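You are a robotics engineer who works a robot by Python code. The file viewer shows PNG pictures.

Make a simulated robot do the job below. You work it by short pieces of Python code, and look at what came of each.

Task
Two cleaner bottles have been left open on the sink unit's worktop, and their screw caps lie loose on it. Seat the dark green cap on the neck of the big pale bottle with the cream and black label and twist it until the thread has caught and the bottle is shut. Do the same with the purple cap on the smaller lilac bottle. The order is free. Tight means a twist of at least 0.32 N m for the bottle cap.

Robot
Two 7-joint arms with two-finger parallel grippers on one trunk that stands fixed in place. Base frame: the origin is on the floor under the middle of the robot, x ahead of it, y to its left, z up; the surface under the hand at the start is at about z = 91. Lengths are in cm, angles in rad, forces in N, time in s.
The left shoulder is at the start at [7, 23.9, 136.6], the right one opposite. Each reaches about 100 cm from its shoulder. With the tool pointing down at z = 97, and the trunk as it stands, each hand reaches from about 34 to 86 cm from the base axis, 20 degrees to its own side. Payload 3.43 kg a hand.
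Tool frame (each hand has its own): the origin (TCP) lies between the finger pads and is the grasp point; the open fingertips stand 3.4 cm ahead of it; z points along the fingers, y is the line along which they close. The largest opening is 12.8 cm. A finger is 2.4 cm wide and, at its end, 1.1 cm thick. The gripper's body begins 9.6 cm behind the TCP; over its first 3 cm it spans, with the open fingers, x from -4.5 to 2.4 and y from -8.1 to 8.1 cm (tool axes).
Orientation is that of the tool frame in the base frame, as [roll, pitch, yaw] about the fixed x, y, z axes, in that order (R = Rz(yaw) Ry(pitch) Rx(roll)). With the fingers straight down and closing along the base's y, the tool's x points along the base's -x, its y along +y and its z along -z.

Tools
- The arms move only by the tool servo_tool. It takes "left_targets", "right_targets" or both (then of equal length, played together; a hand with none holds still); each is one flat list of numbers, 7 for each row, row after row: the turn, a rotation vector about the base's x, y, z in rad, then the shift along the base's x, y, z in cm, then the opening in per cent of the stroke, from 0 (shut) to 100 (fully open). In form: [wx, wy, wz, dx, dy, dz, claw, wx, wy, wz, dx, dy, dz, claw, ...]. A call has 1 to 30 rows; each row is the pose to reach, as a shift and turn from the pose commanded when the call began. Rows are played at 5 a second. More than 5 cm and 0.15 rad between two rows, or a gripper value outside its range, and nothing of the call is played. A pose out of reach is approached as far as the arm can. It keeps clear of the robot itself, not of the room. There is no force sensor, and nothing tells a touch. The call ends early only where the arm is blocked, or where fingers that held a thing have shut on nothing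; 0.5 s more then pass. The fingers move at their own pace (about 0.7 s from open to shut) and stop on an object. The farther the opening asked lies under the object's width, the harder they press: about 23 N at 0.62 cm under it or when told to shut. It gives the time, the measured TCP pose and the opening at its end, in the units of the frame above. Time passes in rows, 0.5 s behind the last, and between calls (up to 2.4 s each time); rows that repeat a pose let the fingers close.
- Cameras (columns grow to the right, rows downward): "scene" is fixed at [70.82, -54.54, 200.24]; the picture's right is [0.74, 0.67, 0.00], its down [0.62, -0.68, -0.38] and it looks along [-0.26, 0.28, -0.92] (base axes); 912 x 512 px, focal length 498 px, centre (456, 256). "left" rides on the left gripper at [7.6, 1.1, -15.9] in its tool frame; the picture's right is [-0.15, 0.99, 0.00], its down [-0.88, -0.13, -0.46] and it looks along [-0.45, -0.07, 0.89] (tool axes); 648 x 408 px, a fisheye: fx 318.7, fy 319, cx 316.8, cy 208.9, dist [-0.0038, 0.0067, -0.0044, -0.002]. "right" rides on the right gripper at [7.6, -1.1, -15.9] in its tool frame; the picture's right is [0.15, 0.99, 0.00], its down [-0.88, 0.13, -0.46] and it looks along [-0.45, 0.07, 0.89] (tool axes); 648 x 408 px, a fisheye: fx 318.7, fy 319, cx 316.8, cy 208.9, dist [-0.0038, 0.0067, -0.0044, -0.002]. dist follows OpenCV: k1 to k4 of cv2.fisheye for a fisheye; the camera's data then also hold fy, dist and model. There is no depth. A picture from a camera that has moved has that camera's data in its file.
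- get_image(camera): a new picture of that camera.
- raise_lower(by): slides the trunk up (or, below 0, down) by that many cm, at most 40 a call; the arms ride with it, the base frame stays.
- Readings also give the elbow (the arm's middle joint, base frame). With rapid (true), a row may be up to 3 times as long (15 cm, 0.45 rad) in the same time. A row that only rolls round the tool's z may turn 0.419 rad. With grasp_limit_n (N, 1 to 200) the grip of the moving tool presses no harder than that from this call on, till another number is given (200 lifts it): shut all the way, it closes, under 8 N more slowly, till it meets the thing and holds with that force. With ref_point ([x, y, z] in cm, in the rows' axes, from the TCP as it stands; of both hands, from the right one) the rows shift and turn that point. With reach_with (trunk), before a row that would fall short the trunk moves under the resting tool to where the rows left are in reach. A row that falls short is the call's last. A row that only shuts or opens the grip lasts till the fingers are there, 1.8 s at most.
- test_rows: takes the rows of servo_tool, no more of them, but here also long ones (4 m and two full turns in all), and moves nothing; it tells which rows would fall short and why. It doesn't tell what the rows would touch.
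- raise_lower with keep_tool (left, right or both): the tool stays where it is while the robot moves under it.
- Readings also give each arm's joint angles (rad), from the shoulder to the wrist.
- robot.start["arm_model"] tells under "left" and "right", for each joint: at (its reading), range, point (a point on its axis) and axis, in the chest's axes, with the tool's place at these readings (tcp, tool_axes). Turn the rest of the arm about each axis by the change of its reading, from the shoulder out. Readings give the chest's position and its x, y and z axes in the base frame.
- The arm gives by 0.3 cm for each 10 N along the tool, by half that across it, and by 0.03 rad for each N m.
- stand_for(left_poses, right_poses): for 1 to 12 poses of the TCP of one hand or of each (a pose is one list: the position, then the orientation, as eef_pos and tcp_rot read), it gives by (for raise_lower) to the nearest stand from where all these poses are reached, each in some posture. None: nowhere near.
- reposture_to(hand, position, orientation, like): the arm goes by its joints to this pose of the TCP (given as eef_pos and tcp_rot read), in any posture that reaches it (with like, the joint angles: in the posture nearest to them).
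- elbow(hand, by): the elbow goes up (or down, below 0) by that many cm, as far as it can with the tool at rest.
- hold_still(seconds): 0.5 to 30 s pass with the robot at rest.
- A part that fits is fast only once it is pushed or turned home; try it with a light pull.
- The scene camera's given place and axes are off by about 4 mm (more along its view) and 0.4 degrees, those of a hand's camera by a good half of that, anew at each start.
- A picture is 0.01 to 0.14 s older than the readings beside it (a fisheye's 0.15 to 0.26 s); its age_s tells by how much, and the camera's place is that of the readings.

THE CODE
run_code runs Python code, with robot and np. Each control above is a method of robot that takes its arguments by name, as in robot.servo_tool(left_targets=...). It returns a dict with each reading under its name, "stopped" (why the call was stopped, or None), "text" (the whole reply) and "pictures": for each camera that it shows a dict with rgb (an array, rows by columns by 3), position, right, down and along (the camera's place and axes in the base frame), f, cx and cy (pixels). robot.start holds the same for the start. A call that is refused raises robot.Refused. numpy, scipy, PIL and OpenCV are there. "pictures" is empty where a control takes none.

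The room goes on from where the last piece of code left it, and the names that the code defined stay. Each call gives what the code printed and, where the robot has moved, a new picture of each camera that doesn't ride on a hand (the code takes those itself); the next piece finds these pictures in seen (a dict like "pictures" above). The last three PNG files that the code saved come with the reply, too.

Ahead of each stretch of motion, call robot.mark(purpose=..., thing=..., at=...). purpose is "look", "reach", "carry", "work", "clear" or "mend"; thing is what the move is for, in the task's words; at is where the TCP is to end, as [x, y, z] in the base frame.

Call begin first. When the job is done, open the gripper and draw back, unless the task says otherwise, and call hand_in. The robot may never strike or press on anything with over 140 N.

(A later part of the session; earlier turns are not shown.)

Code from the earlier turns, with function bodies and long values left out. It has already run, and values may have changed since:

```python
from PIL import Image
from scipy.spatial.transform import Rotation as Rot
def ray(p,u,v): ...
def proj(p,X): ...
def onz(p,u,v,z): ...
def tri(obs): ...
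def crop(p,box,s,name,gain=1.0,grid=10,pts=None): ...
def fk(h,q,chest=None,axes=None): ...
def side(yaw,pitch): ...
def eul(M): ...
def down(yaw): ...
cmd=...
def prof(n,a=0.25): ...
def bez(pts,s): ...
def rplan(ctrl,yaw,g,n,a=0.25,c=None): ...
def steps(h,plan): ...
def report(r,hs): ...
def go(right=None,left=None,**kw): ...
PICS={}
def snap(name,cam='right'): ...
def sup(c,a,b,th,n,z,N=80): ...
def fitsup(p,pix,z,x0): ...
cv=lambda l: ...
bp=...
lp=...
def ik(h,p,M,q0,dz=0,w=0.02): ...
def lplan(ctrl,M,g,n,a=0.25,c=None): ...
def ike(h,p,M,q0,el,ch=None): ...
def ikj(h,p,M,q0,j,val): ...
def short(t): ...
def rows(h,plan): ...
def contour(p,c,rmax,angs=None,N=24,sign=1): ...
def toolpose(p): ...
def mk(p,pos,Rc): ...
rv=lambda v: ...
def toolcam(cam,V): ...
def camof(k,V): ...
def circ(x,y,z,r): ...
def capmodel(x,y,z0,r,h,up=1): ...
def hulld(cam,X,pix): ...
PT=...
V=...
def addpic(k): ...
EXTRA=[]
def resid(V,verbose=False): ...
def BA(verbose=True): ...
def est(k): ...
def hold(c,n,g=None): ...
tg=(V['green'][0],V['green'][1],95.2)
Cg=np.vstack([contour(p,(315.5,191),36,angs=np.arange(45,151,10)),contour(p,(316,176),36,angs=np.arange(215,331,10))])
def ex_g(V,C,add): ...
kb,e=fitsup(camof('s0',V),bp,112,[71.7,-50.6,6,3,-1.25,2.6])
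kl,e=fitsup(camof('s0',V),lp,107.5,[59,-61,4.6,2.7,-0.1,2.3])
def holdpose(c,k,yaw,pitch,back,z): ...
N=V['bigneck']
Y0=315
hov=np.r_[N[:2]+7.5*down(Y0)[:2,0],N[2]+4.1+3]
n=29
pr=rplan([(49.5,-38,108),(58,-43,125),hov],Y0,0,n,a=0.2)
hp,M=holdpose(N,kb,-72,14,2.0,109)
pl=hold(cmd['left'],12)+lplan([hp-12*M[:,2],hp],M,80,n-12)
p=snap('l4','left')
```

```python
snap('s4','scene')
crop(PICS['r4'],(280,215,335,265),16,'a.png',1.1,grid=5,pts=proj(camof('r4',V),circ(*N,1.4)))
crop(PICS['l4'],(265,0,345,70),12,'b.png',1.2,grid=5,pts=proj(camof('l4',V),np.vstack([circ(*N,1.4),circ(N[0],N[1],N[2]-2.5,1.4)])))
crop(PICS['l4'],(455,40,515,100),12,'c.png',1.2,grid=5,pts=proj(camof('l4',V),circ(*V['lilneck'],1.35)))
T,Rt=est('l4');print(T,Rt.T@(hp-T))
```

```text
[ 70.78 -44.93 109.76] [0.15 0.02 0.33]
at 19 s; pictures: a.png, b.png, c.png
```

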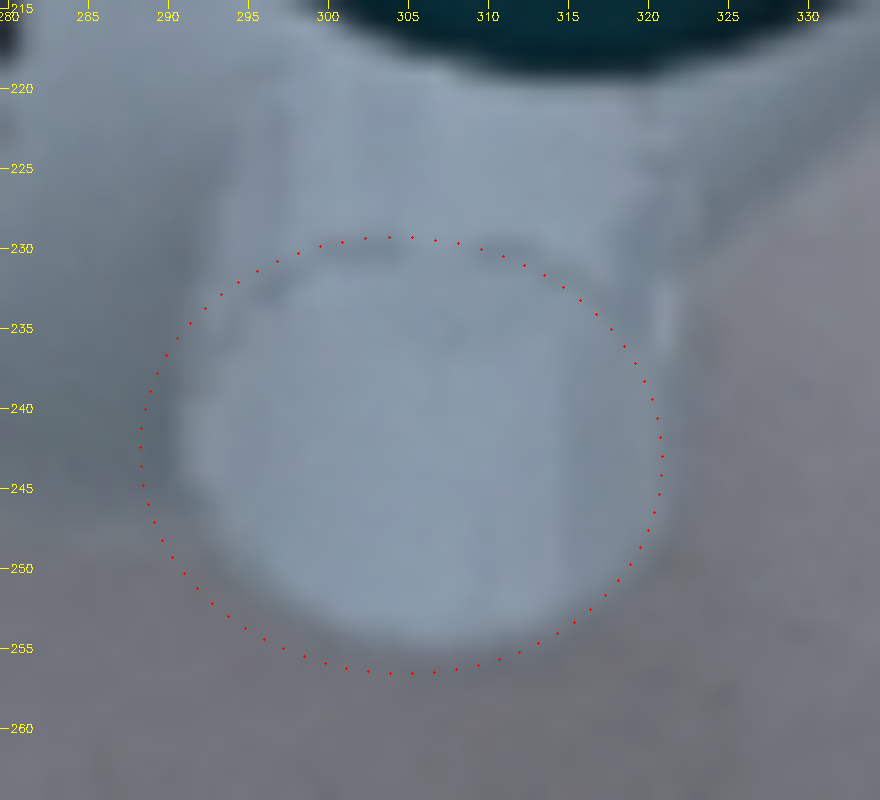

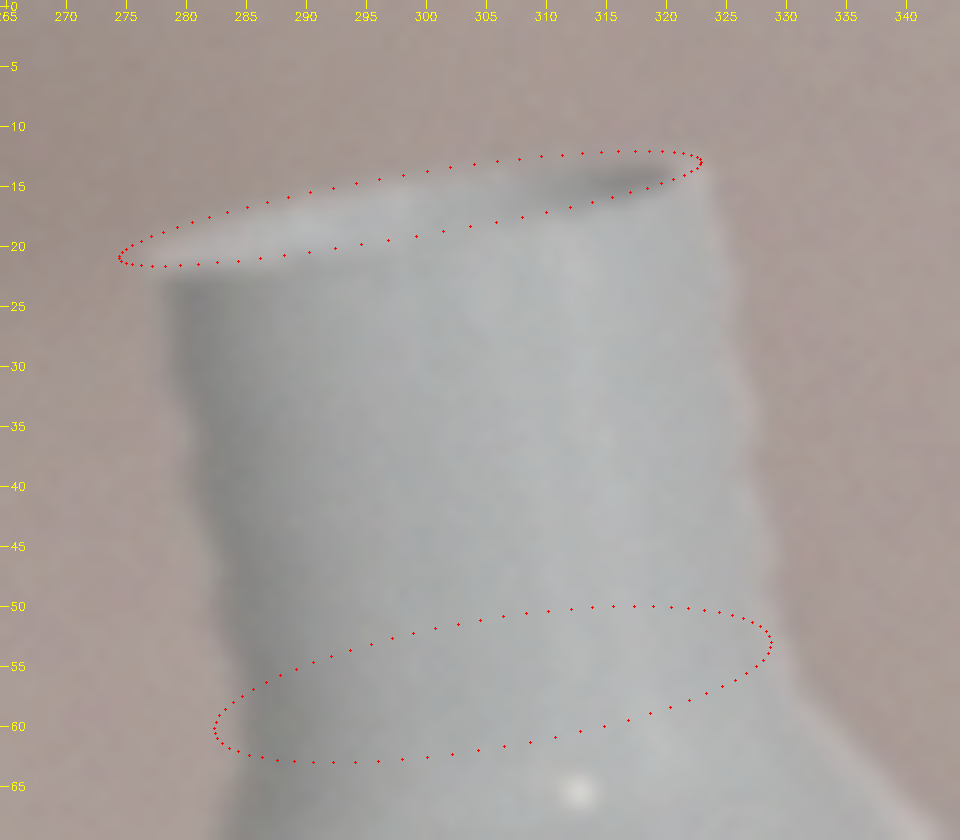

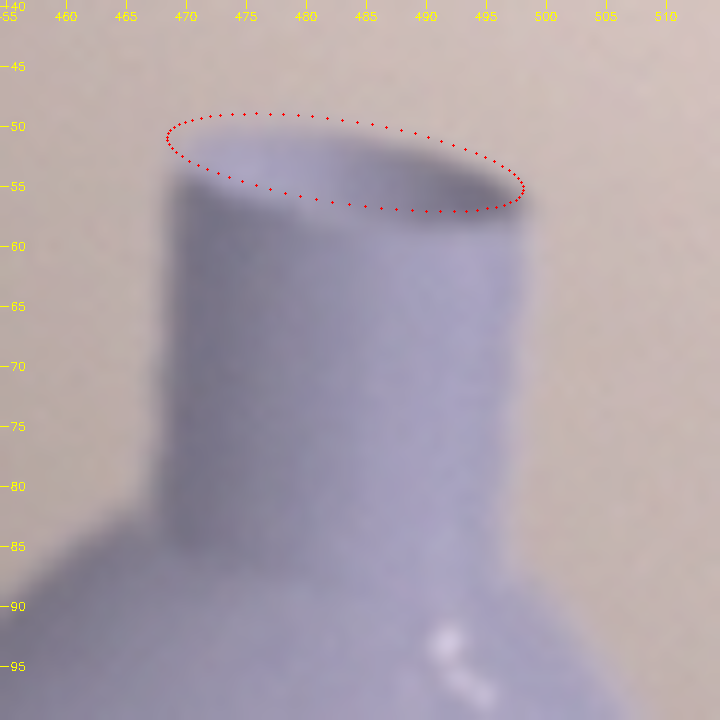

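```python
addpic('r4');addpic('l4')
PT['bigneck']+=[('r4',306.2,242.8),('l4',300.5,17.2)];PT['lilneck']+=[('l4',483.6,54.5)]
BA(False);N=V['bigneck'].copy()
hp,M=holdpose(N,kb,-72,14,2.3,109);T,Rt=est('l4');d=Rt.T@(hp-T);print('off',d)
robot.mark(purpose='reach',thing='big pale bottle (hold it)',at=[float(x) for x in hp])
c=dict(cmd['left']);c['p']=c['p']+Rt[:,1]*d[1]
r=go(left=hold(c,1,66)+hold(c,1,54)+hold(c,1,48)+hold(c,1,0))
snap('r5');snap('l5','left');snap('s5','scene')
a=crop(PICS['r5'],(280,215,335,265),12,None,1.1,grid=5,pts=proj(camof('r4',V),circ(*N,1.33)))
b=crop(PICS['l5'],(270,0,335,50),12,None,1.2,grid=5,pts=proj(camof('l5',V),circ(*N,1.33)))
Image.fromarray(np.hstack([a,b])).save('a.png')
pts=proj(camof('s5',V),np.vstack([sup(kb[:2],*kb[2:],112),circ(*N,1.33)]))
crop(PICS['s5'],(430,390,540,495),8,'b.png',1.2,pts=pts)
```

```text
m_scene [0.38 0.02 0.2 ] [ 2.53 -4.73  1.46]
m_right [-0.05 -0.01  0.25] [-2.81  0.81 -2.77]
m_left [ 0.21 -0.17 -0.02] [-2.55 -1.12 -1.31]
zt [91.05] +- [0.15]
green [ 48.99 -37.07   1.78   3.08] +- [0.06 0.06 0.02 0.1 ]
purple [ 48.98 -55.01   1.92   3.02] +- [0.07 0.07 0.02 0.11]
bigneck [ 72.16 -50.34 119.06] +- [0.07 0.09 0.09]
lilneck [ 59.7  -61.06 114.15] +- [0.08 0.09 0.11]
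corner [ 37.8  -81.61  91.04] +- [0.19 0.22 0.18]
fing [-0.03  0.03 -0.01] +- [0.02 0.03 0.06]
gin [ 0.09 -0.    4.15] +- [0.05 0.02 0.16]
width 6.127611889125463 contacts at -2.311015024058022 -2.4937959104579037
off [ 0.02  0.05 -0.04]
left t 20.3 pos [70.79, -45.07, 109.83] err [-0.04  0.22  0.01] rot err mrad [ 4.22 -1.88 -1.15] open 5.99 
  q [1.421, -0.368, -1.574, 0.733, -1.016, 0.227, -0.716] elbow [45.48, 5.55, 118.62] chest [0.49, -0.23, 124.4] stopped None
at 20 s; pictures: scene, a.png, b.png
```

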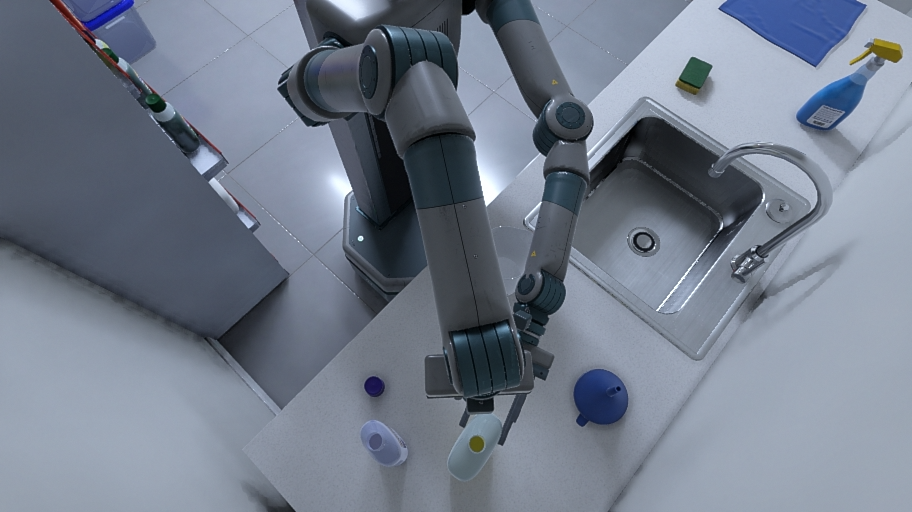

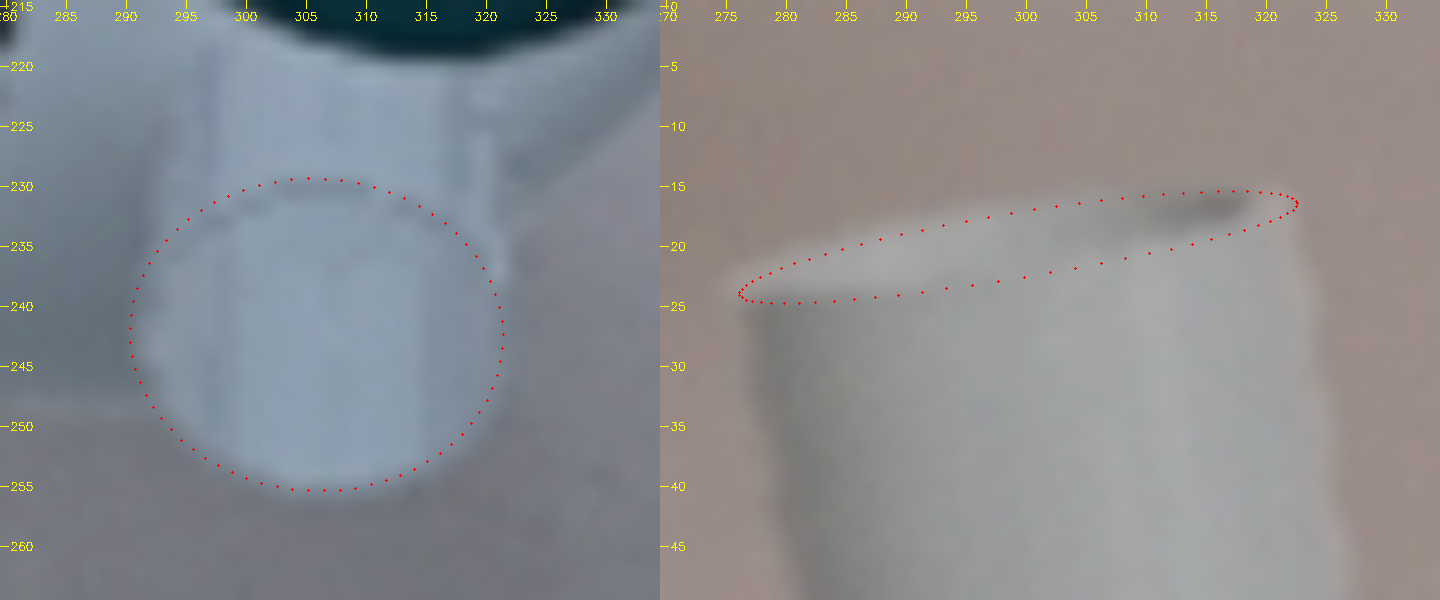

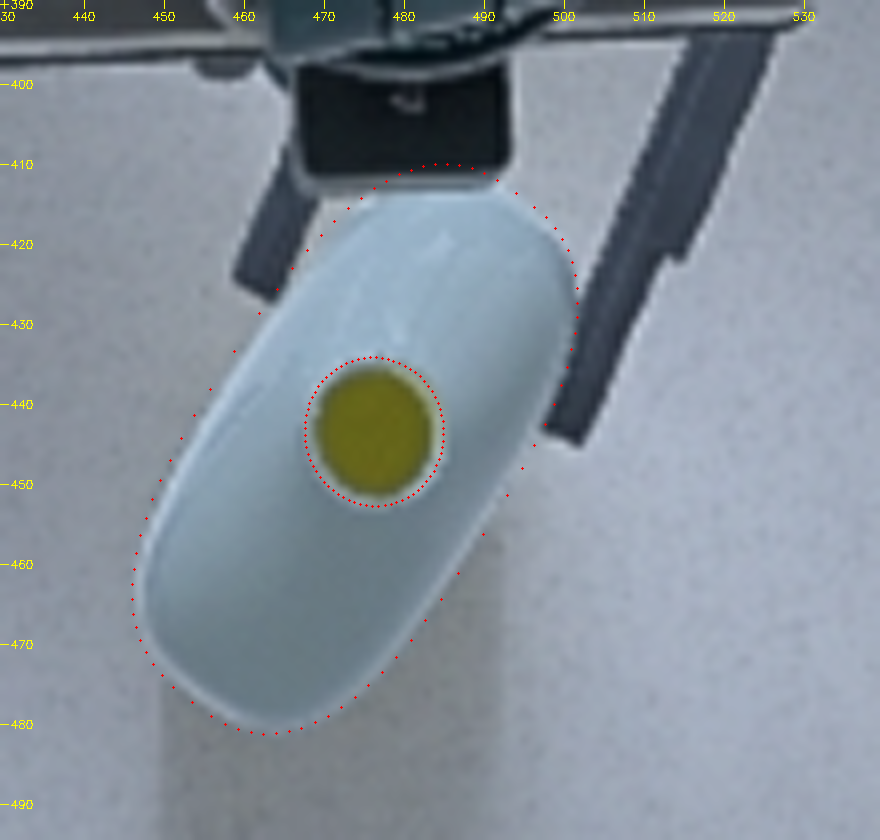

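```python
cmd['right']['p']=est('r4')[0]
N=N+[0.03,-0.02,0]
def over(N,yaw,g,dz): return N+[0,0,dz]-down(yaw)@g
tg=over(N,Y0,V['gin'],0.35)
robot.mark(purpose='carry',thing='dark green cap onto the neck of the big pale bottle',at=[float(tg[0]),float(tg[1]),121.0])
r=go(rplan([tg+[0,0,2.6],tg],Y0,0,7,a=0.35))
snap('r6');snap('l6','left')
T,Rt=est('r6');print(T,T+Rt@V['gin'])
crop(PICS['l6'],(240,0,360,80),9,'a.png',1.3,grid=5,pts=proj(camof('l5',V),np.vstack([circ(*N,1.33),circ(N[0],N[1],N[2]+.35,1.78)])))
crop(PICS['r6'],(240,100,400,240),6,'b.png',1.2,pts=proj(camof('r6',V),np.vstack([circ(*N,1.33),circ(N[0],N[1],N[2]-2.8,1.33)])))
```

```text
right t 22.3 pos [72.42, -50.28, 123.69] err [0.16 0.14 0.13] rot err mrad [ 2.54  0.29 -1.2 ] open 3.58 
  q [2.169, 0.134, 2.368, 0.761, 0.553, 1.525, -2.969] elbow [42.94, -32.05, 146.59] chest [0.54, -0.22, 124.51] stopped None
[ 72.44 -50.32 123.74] [ 72.37 -50.25 119.6 ]
at 22 s; pictures: scene, a.png, b.png
```

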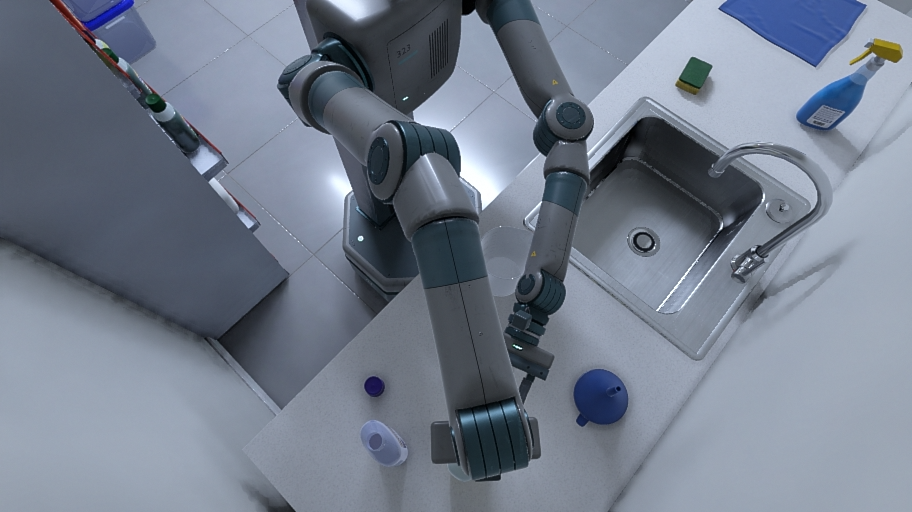

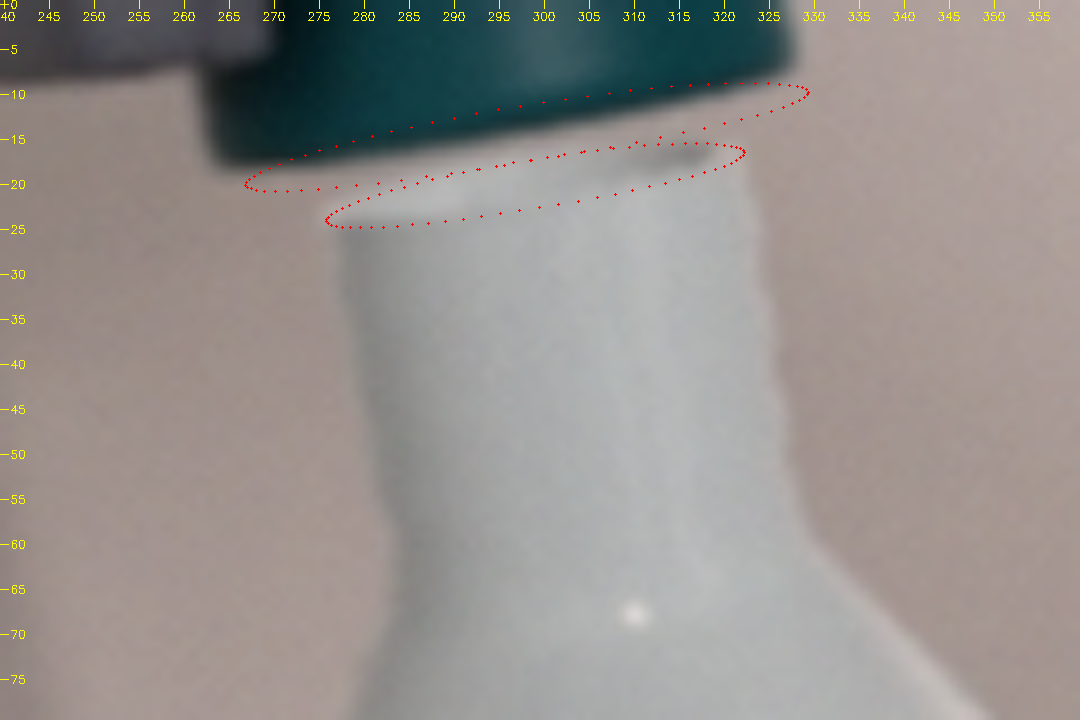

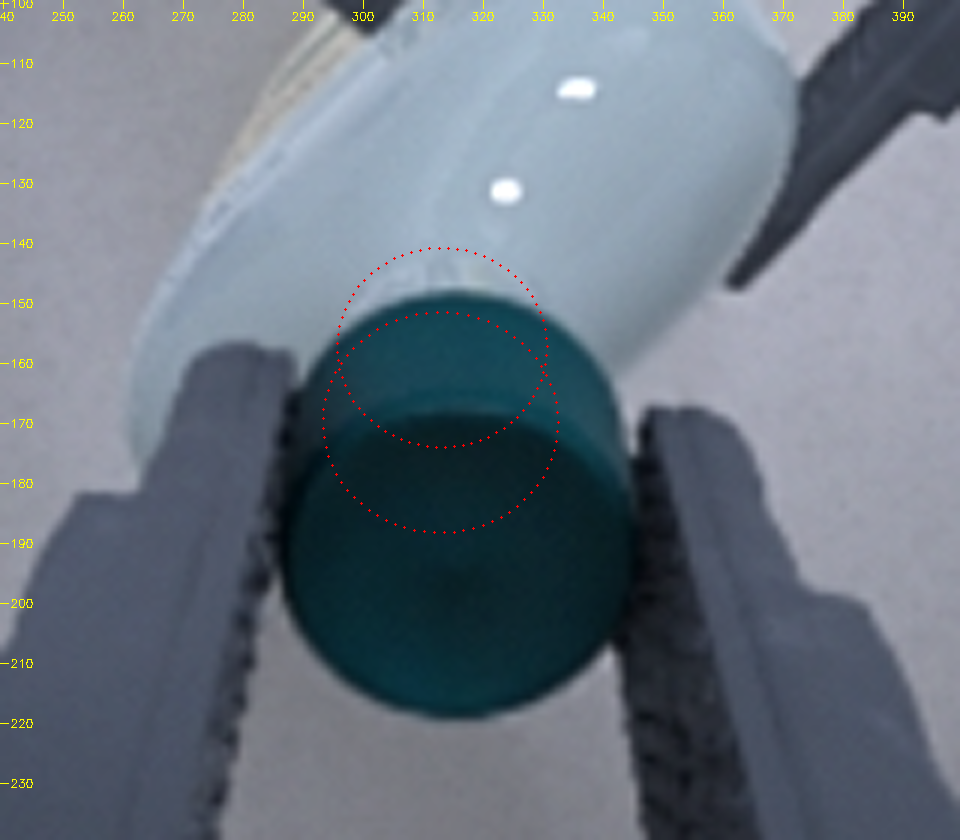

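```python
c=cmd['right']['p'];dx=np.array([-0.12,-0.09,0])
r=go(rplan([c+dx+[0,0,-0.1],c+dx+[0,0,-0.3],c+dx+[0,0,-2.6]],Y0,0,7,a=0.35))
snap('r7');snap('l7','left')
T,Rt=est('r7');print(T,T+Rt@V['gin'],r['left_eef_pos'],r['left_tcp_rot'])
crop(PICS['l7'],(240,0,360,90),9,'a.png',1.3,grid=5,pts=proj(camof('l5',V),np.vstack([circ(*N,1.33),circ(N[0],N[1],N[2]-2.08,1.8)])))
crop(PICS['r7'],(240,100,400,240),6,'b.png',1.2)
```

```text
right t 24.3 pos [72.17, -50.42, 120.76] err [ 0.03  0.09 -0.2 ] rot err mrad [ 5.37 -1.13 -0.2 ] open 3.58 
  q [2.159, 0.124, 2.375, 0.841, 0.567, 1.454, -2.998] elbow [43.46, -31.55, 146.04] chest [0.57, -0.21, 124.51] stopped None
[ 72.18 -50.45 120.91] [ 72.12 -50.36 116.77] [70.79, -45.09, 109.81] [-3.139, -1.325, -1.26]
at 24 s; pictures: scene, a.png, b.png
```

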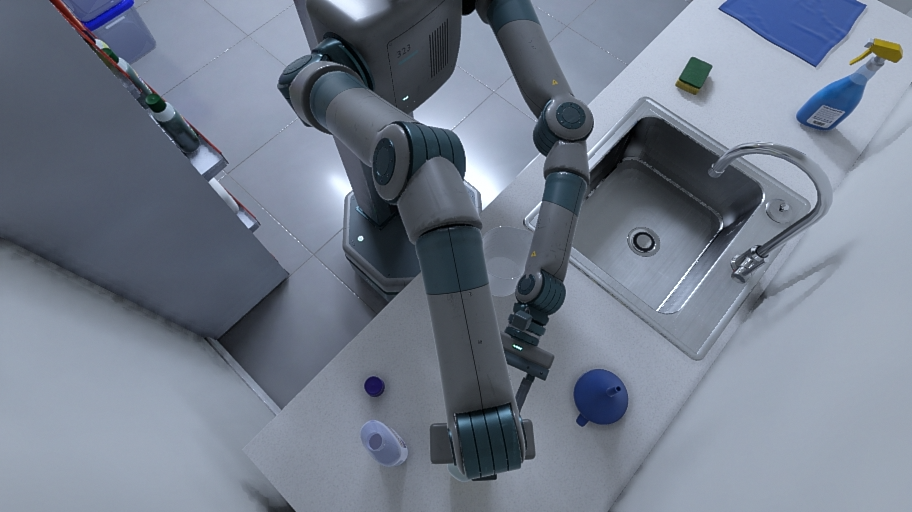

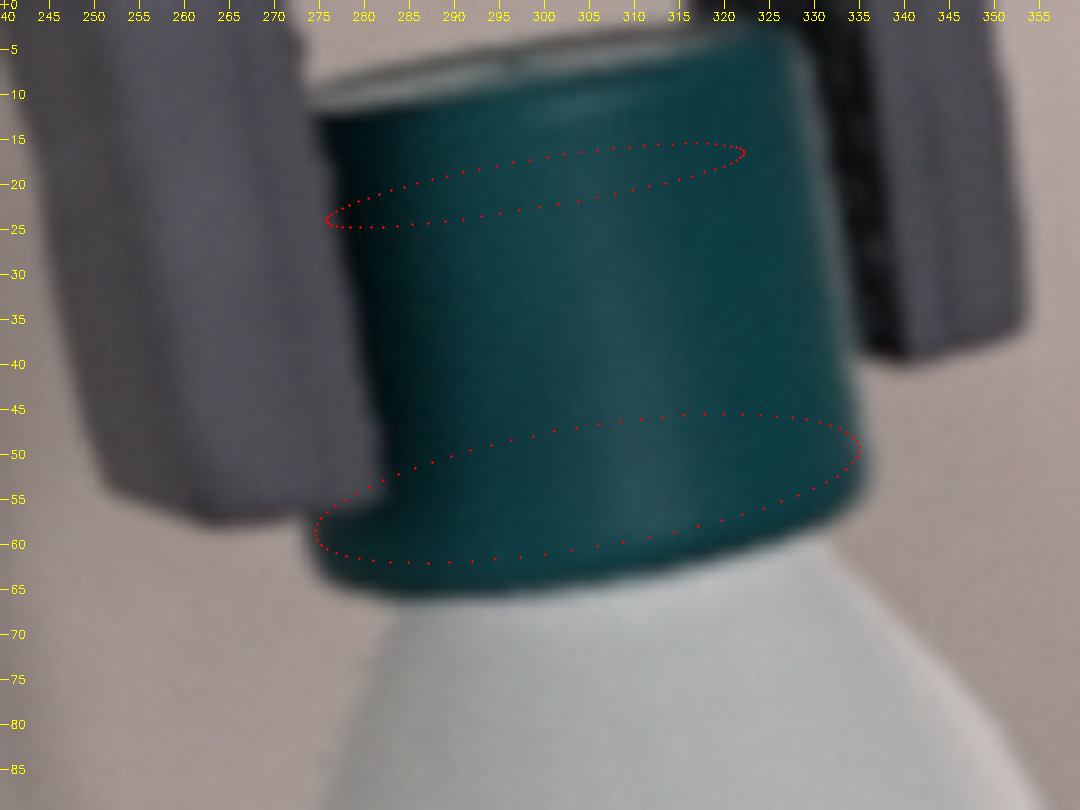

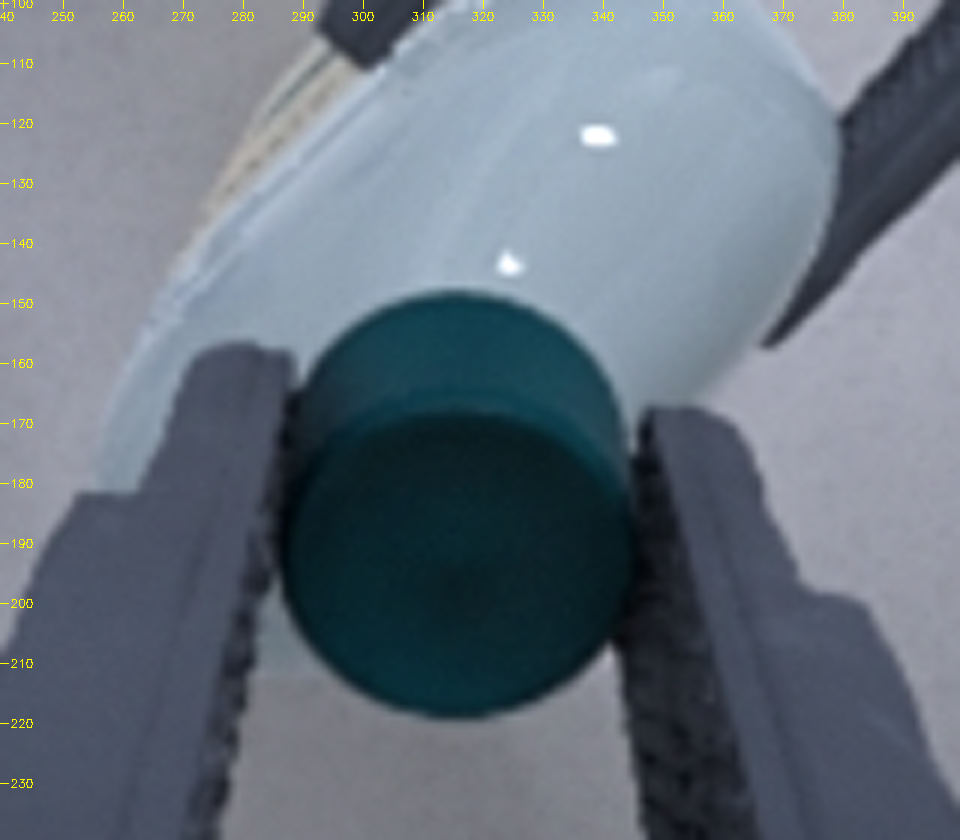

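```python
def twist(deg,dz,n,g,a=0.2,c=None):
    c=c or cmd['right'];s=prof(n,a);cen=c['p']+c['R']@g;o=[]
    for i in range(n):
        y=c['yaw']-deg*s[i];o.append(dict(p=cen-down(y)@g+[0,0,dz*s[i]],R=down(y),yaw=y,g=0))
    return o
p1=rplan([cmd['right']['p']+[0,0,-0.3]],Y0,0,2,a=0)
pr=p1+twist(225,-0.15,17,V['gin']*0.7,c=p1[-1]);print(steps('right',pr))
robot.mark(purpose='work',thing='dark green cap (screw it on)',at=[float(x) for x in pr[-1]['p']])
r=go(pr);report(r,['left'])
def look(n):
    snap('r%d'%n);snap('l%d'%n,'left')
    T,Rt=est('r%d'%n);print(T,T+Rt@V['gin'],1000*Rot.from_matrix(Rt@cmd['right']['R'].T).as_rotvec())
    crop(PICS['l%d'%n],(240,0,360,90),7,'a.png',1.3,grid=5,pts=proj(camof('l5',V),np.vstack([circ(*N,1.33),circ(N[0],N[1],N[2]-2.08,1.8)])))
    crop(PICS['r%d'%n],(220,70,420,240),5,'b.png',1.2)
look(8)
```

```text
(np.float64(0.15000000000000568), 0.28775363745165217)
right t 28.6 pos [72.17, -50.35, 120.69] err [0.08 0.05 0.18] rot err mrad [-7.  -0.6  0.8] open 3.58 
  q [1.977, 0.002, 1.834, 0.864, 1.094, 1.635, 0.74] elbow [46.79, -27.18, 140.7] chest [0.53, -0.2, 124.56] stopped None
left t 28.6 pos [70.78, -45.14, 109.9] err [-0.05  0.15  0.08] rot err mrad [ 3.19 -1.95 -3.12] open 5.92 
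  q [1.421, -0.365, -1.58, 0.742, -1.018, 0.223, -0.712] elbow [45.48, 5.54, 118.91] chest [0.53, -0.2, 124.56] stopped None
[ 72.19 -50.35 120.71] [ 72.2  -50.47 116.57] [-6.62 -0.42  0.4 ]
at 29 s; pictures: scene, a.png, b.png
```

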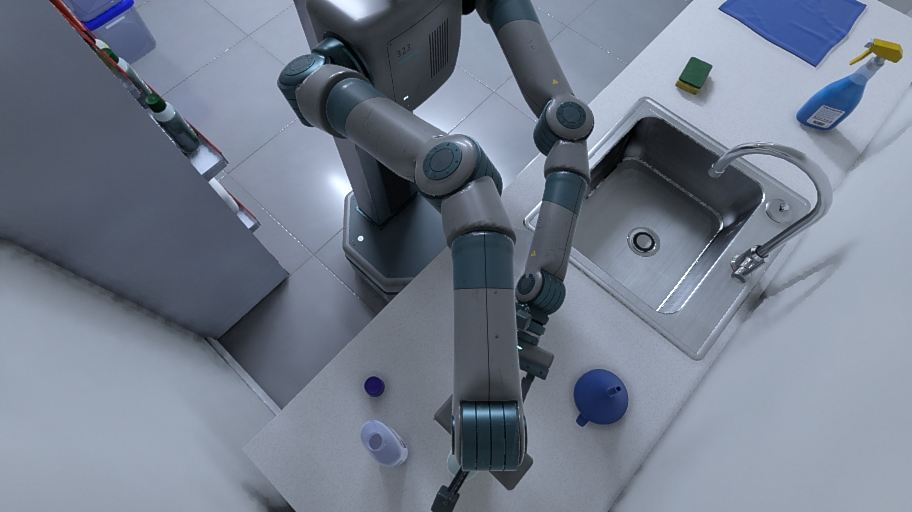

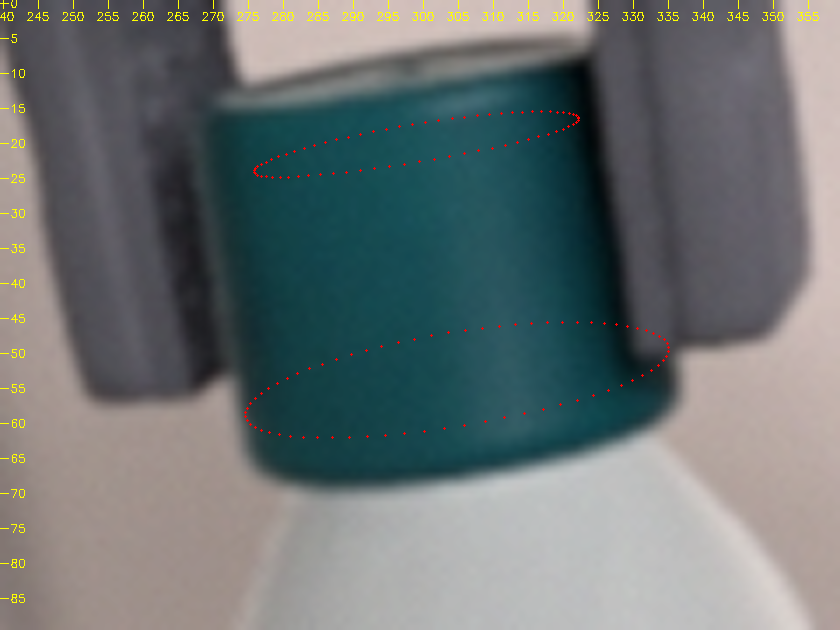

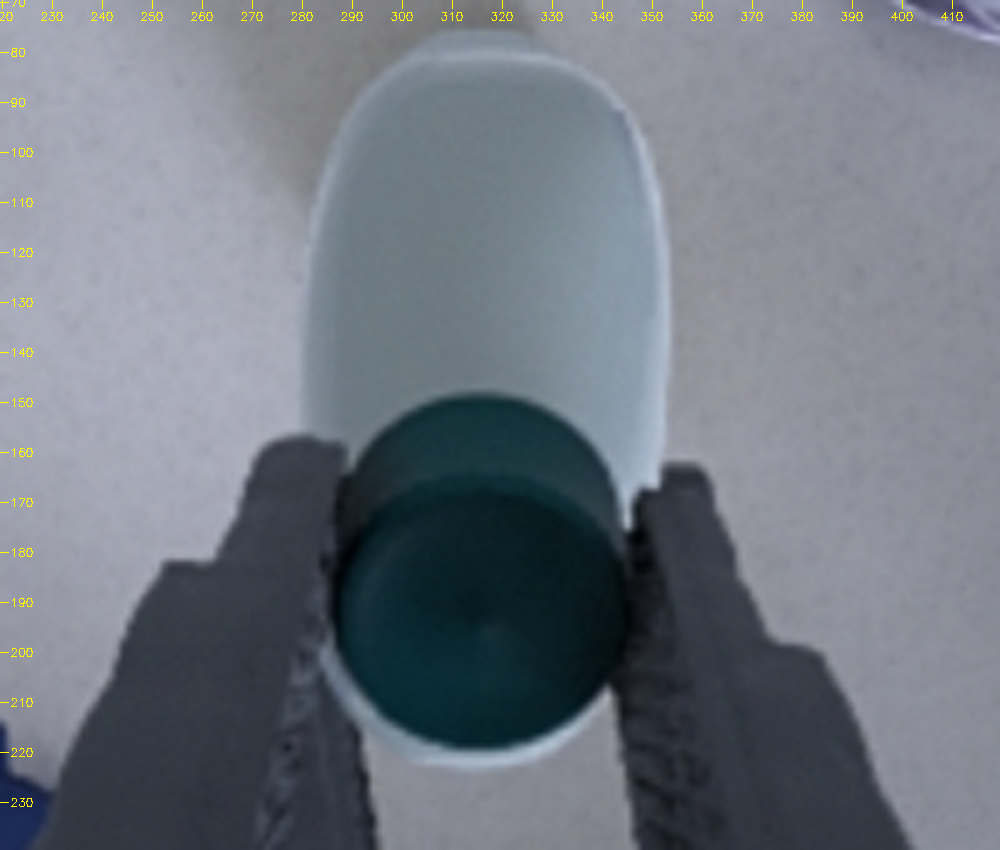

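```python
pr=twist(90,-0.05,9,V['gin']*0.7)
r=go(pr);report(r,['left']);look(9)
```

```text
right t 30.8 pos [72.16, -50.18, 120.62] err [-0.    0.28  0.16] rot err mrad [0.59 2.   4.59] open 3.58 
  q [1.913, -0.002, 1.677, 0.848, 1.244, 1.716, 2.283] elbow [47.48, -27.08, 138.52] chest [0.53, -0.21, 124.56] stopped None
left t 30.8 pos [70.82, -45.14, 109.9] err [-0.01  0.15  0.08] rot err mrad [ 2.67 -0.31 -0.91] open 5.92 
  q [1.421, -0.367, -1.578, 0.74, -1.016, 0.225, -0.712] elbow [45.51, 5.72, 118.67] chest [0.53, -0.21, 124.56] stopped None
[ 72.19 -50.25 120.65] [ 72.09 -50.25 116.5 ] [1.05 2.3  4.64]
at 31 s; pictures: scene, a.png, b.png
```

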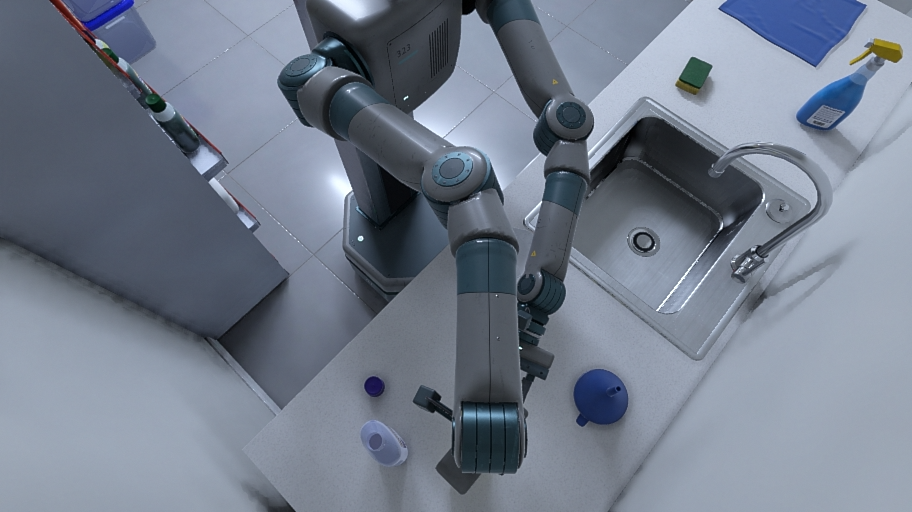

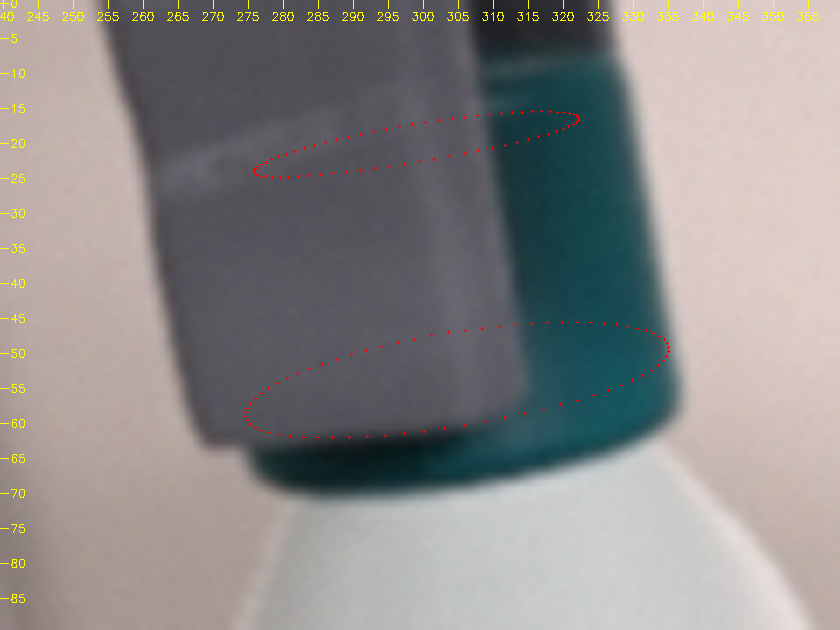

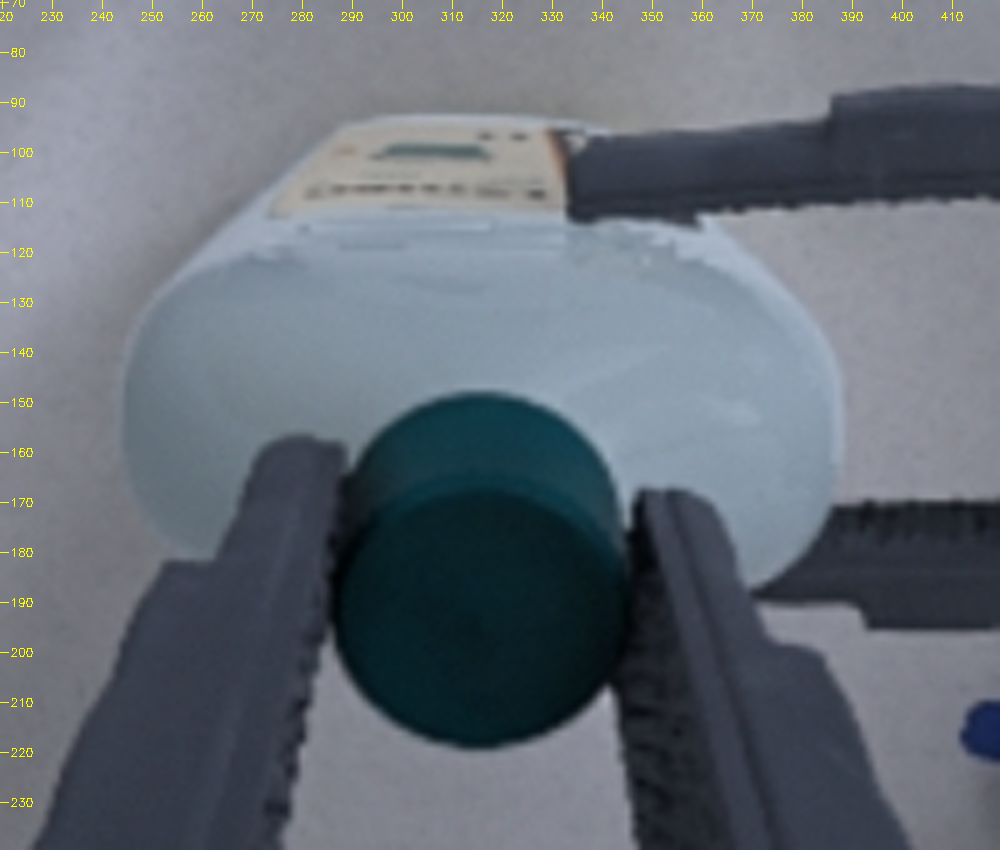

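```python
pr=twist(36,0,6,V['gin']*0.7)
r=go(pr);report(r,['left']);look(10)
```

```text
right t 33.0 pos [72.14, -50.33, 120.5] err [-0.01  0.17  0.04] rot err mrad [2.24 2.08 2.72] open 3.58 
  q [1.906, -0.003, 1.658, 0.857, 1.265, 1.723, 2.906] elbow [47.79, -27.16, 138.39] chest [0.48, -0.2, 124.72] stopped None
left t 33.0 pos [70.78, -45.15, 109.9] err [-0.05  0.14  0.08] rot err mrad [ 4.21 -1.89 -4.15] open 5.92 
  q [1.421, -0.367, -1.578, 0.74, -1.018, 0.223, -0.714] elbow [45.51, 5.72, 118.67] chest [0.48, -0.2, 124.72] stopped None
[ 72.12 -50.37 120.65] [ 72.04 -50.31 116.5 ] [2.47 0.15 0.85]
at 33 s; pictures: scene, a.png, b.png
```

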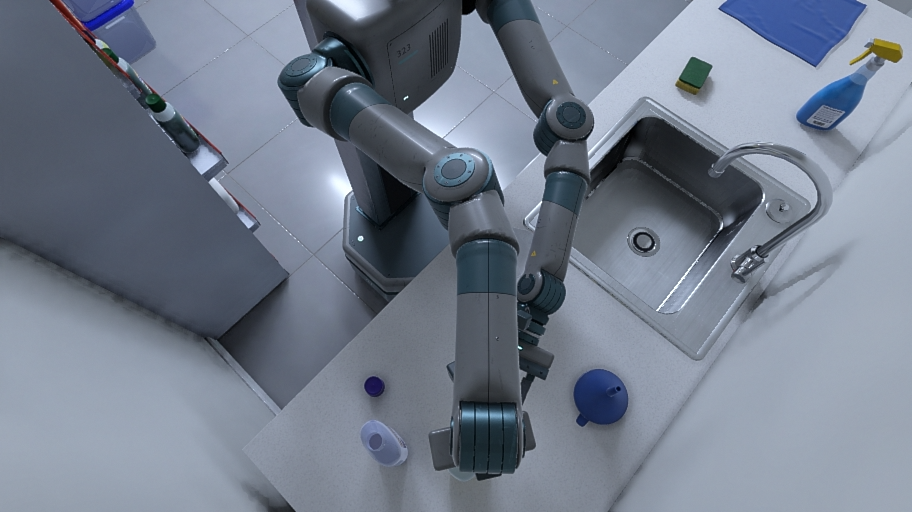

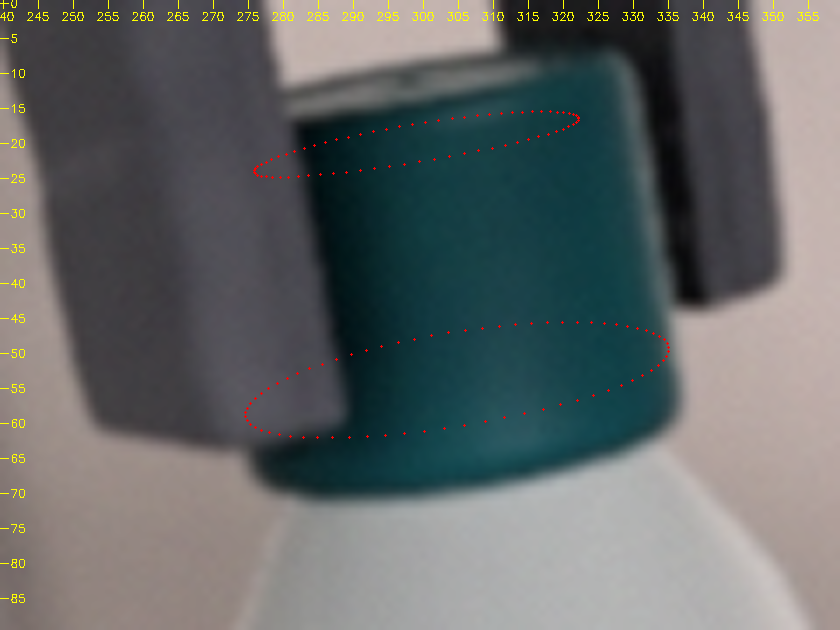

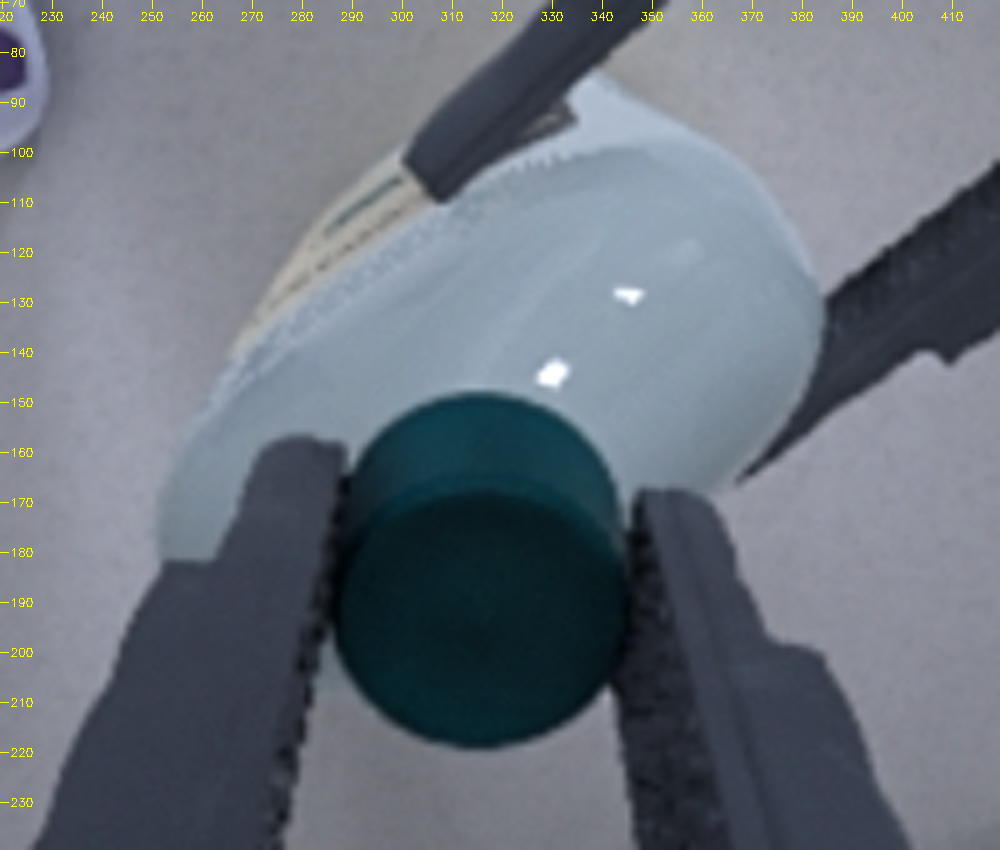

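```python
def edgev(k,cols,v0,v1):
    g=PICS[k]['rgb'][:,:,0].astype(float);o=[]
    for u in cols:
        s=g[v0:v1,u];a,b=s[:3].mean(),s[-3:].mean();o.append(v1-0.5-np.clip((s-a)/(b-a),0,1).sum())
    return round(float(np.mean(o)),2)
print([edgev('l%d'%i,range(300,312),59,77) for i in (7,8,9,10)])
robot.mark(purpose='work',thing='dark green cap (grip anew to screw further)',at=[float(x) for x in cmd['right']['p']])
c=cmd['right'];pr=hold(c,1,42);t=twist(-216,0.08,13,V['gin']*0.7)
for w in t: w['g']=42
pr+=t+hold(t[-1],1,0);print(steps('right',pr))
r=go(pr);report(r,['left']);look(11);print(edgev('l11',range(300,312),59,77))
```

```text
[64.54, 67.89, 69.43, 69.74]
(np.float64(0.024822012314958435), 0.36035915732353535)
right t 37.4 pos [72.05, -50.33, 120.4] err [ 0.02  0.14 -0.14] rot err mrad [ 7.6  -1.99  3.01] open 3.5 
  q [2.039, 0.028, 2.002, 0.867, 0.946, 1.567, -0.796] elbow [45.66, -28.11, 142.63] chest [0.52, -0.21, 124.69] stopped None
left t 37.4 pos [70.8, -45.07, 109.75] err [-0.03  0.22 -0.07] rot err mrad [ 3.4   0.69 -1.82] open 5.88 
  q [1.422, -0.367, -1.581, 0.742, -1.018, 0.22, -0.707] elbow [45.21, 5.75, 118.82] chest [0.52, -0.21, 124.69] stopped None
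[ 72.07 -50.37 120.5 ] [ 72.18 -50.34 116.35] [ 6.48 -2.08  2.62]
69.97
at 37 s; pictures: scene, a.png, b.png
```

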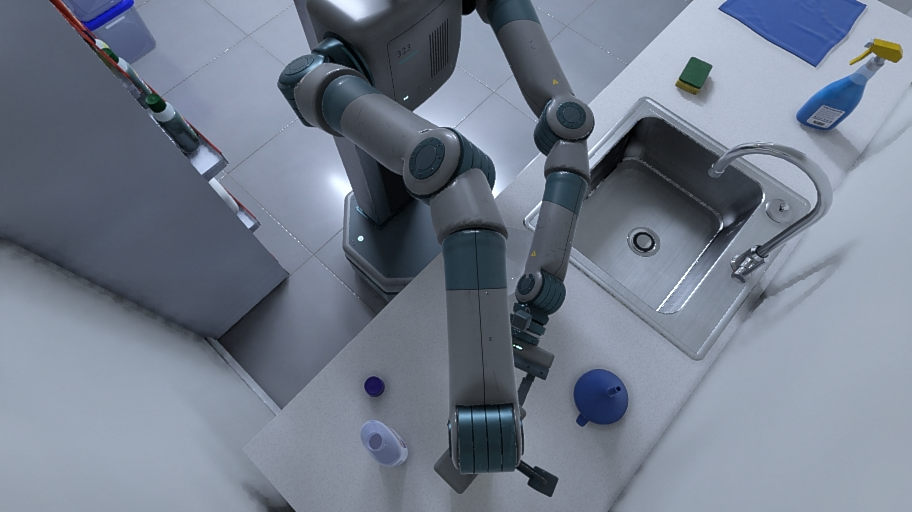

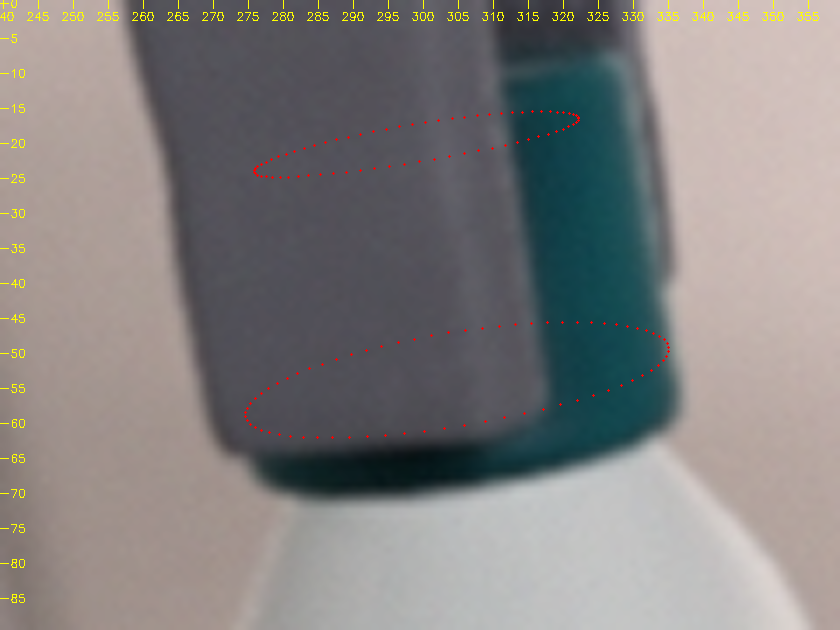

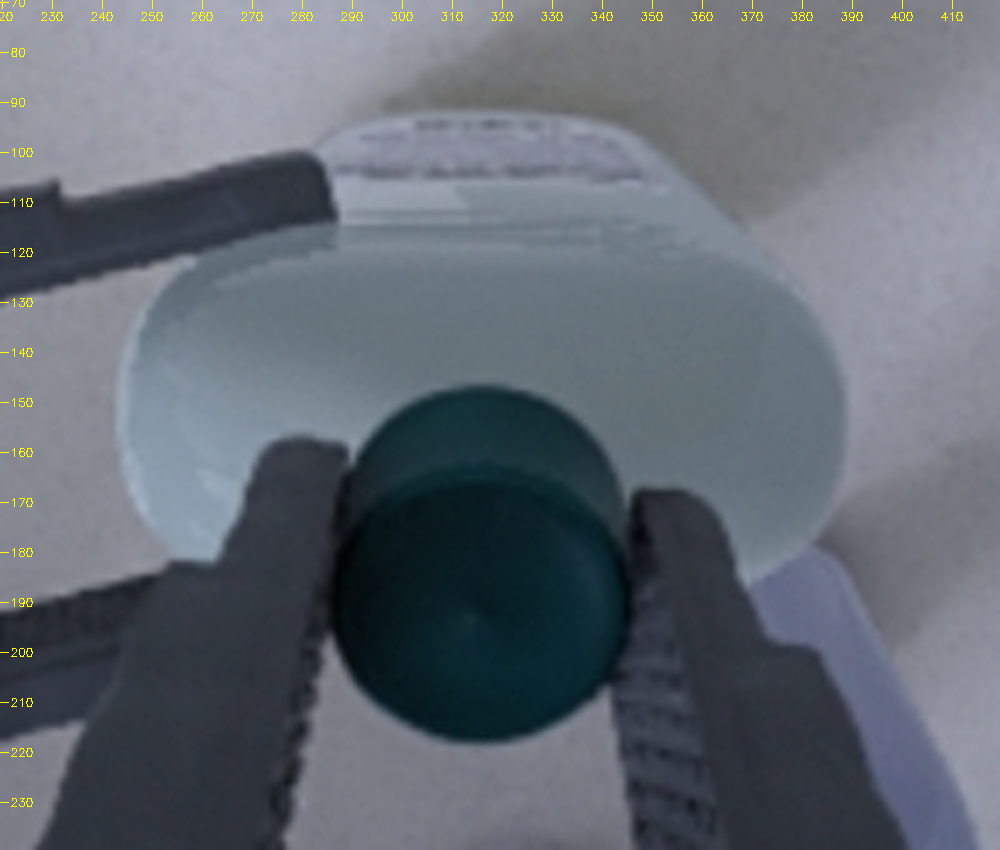

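```python
robot.mark(purpose='work',thing='dark green cap (screw it tight)',at=[float(x) for x in cmd['right']['p']])
G2=np.array([0.12,0,4.1])
r=go(twist(110,-0.08,10,G2));report(r,['left']);look(12);print(edgev('l12',range(300,312),60,79))
```

```text
right t 40.0 pos [72.14, -50.41, 120.41] err [-0.05 -0.06 -0.05] rot err mrad [-4.19  3.17 19.86] open 3.57 
  q [1.96, -0.003, 1.794, 0.869, 1.133, 1.653, 1.058] elbow [47.0, -27.44, 140.25] chest [0.65, -0.26, 124.43] stopped None
left t 40.0 pos [70.96, -44.97, 109.77] err [ 0.13  0.32 -0.05] rot err mrad [  3.7   -0.27 -16.94] open 5.88 
  q [1.412, -0.361, -1.546, 0.737, -1.014, 0.251, -0.749] elbow [45.38, 5.61, 118.33] chest [0.65, -0.26, 124.43] stopped None
[ 72.12 -50.39 120.52] [ 72.08 -50.5  116.38] [-3.74  3.16 19.31]
69.61
at 40 s; pictures: scene, a.png, b.png
```

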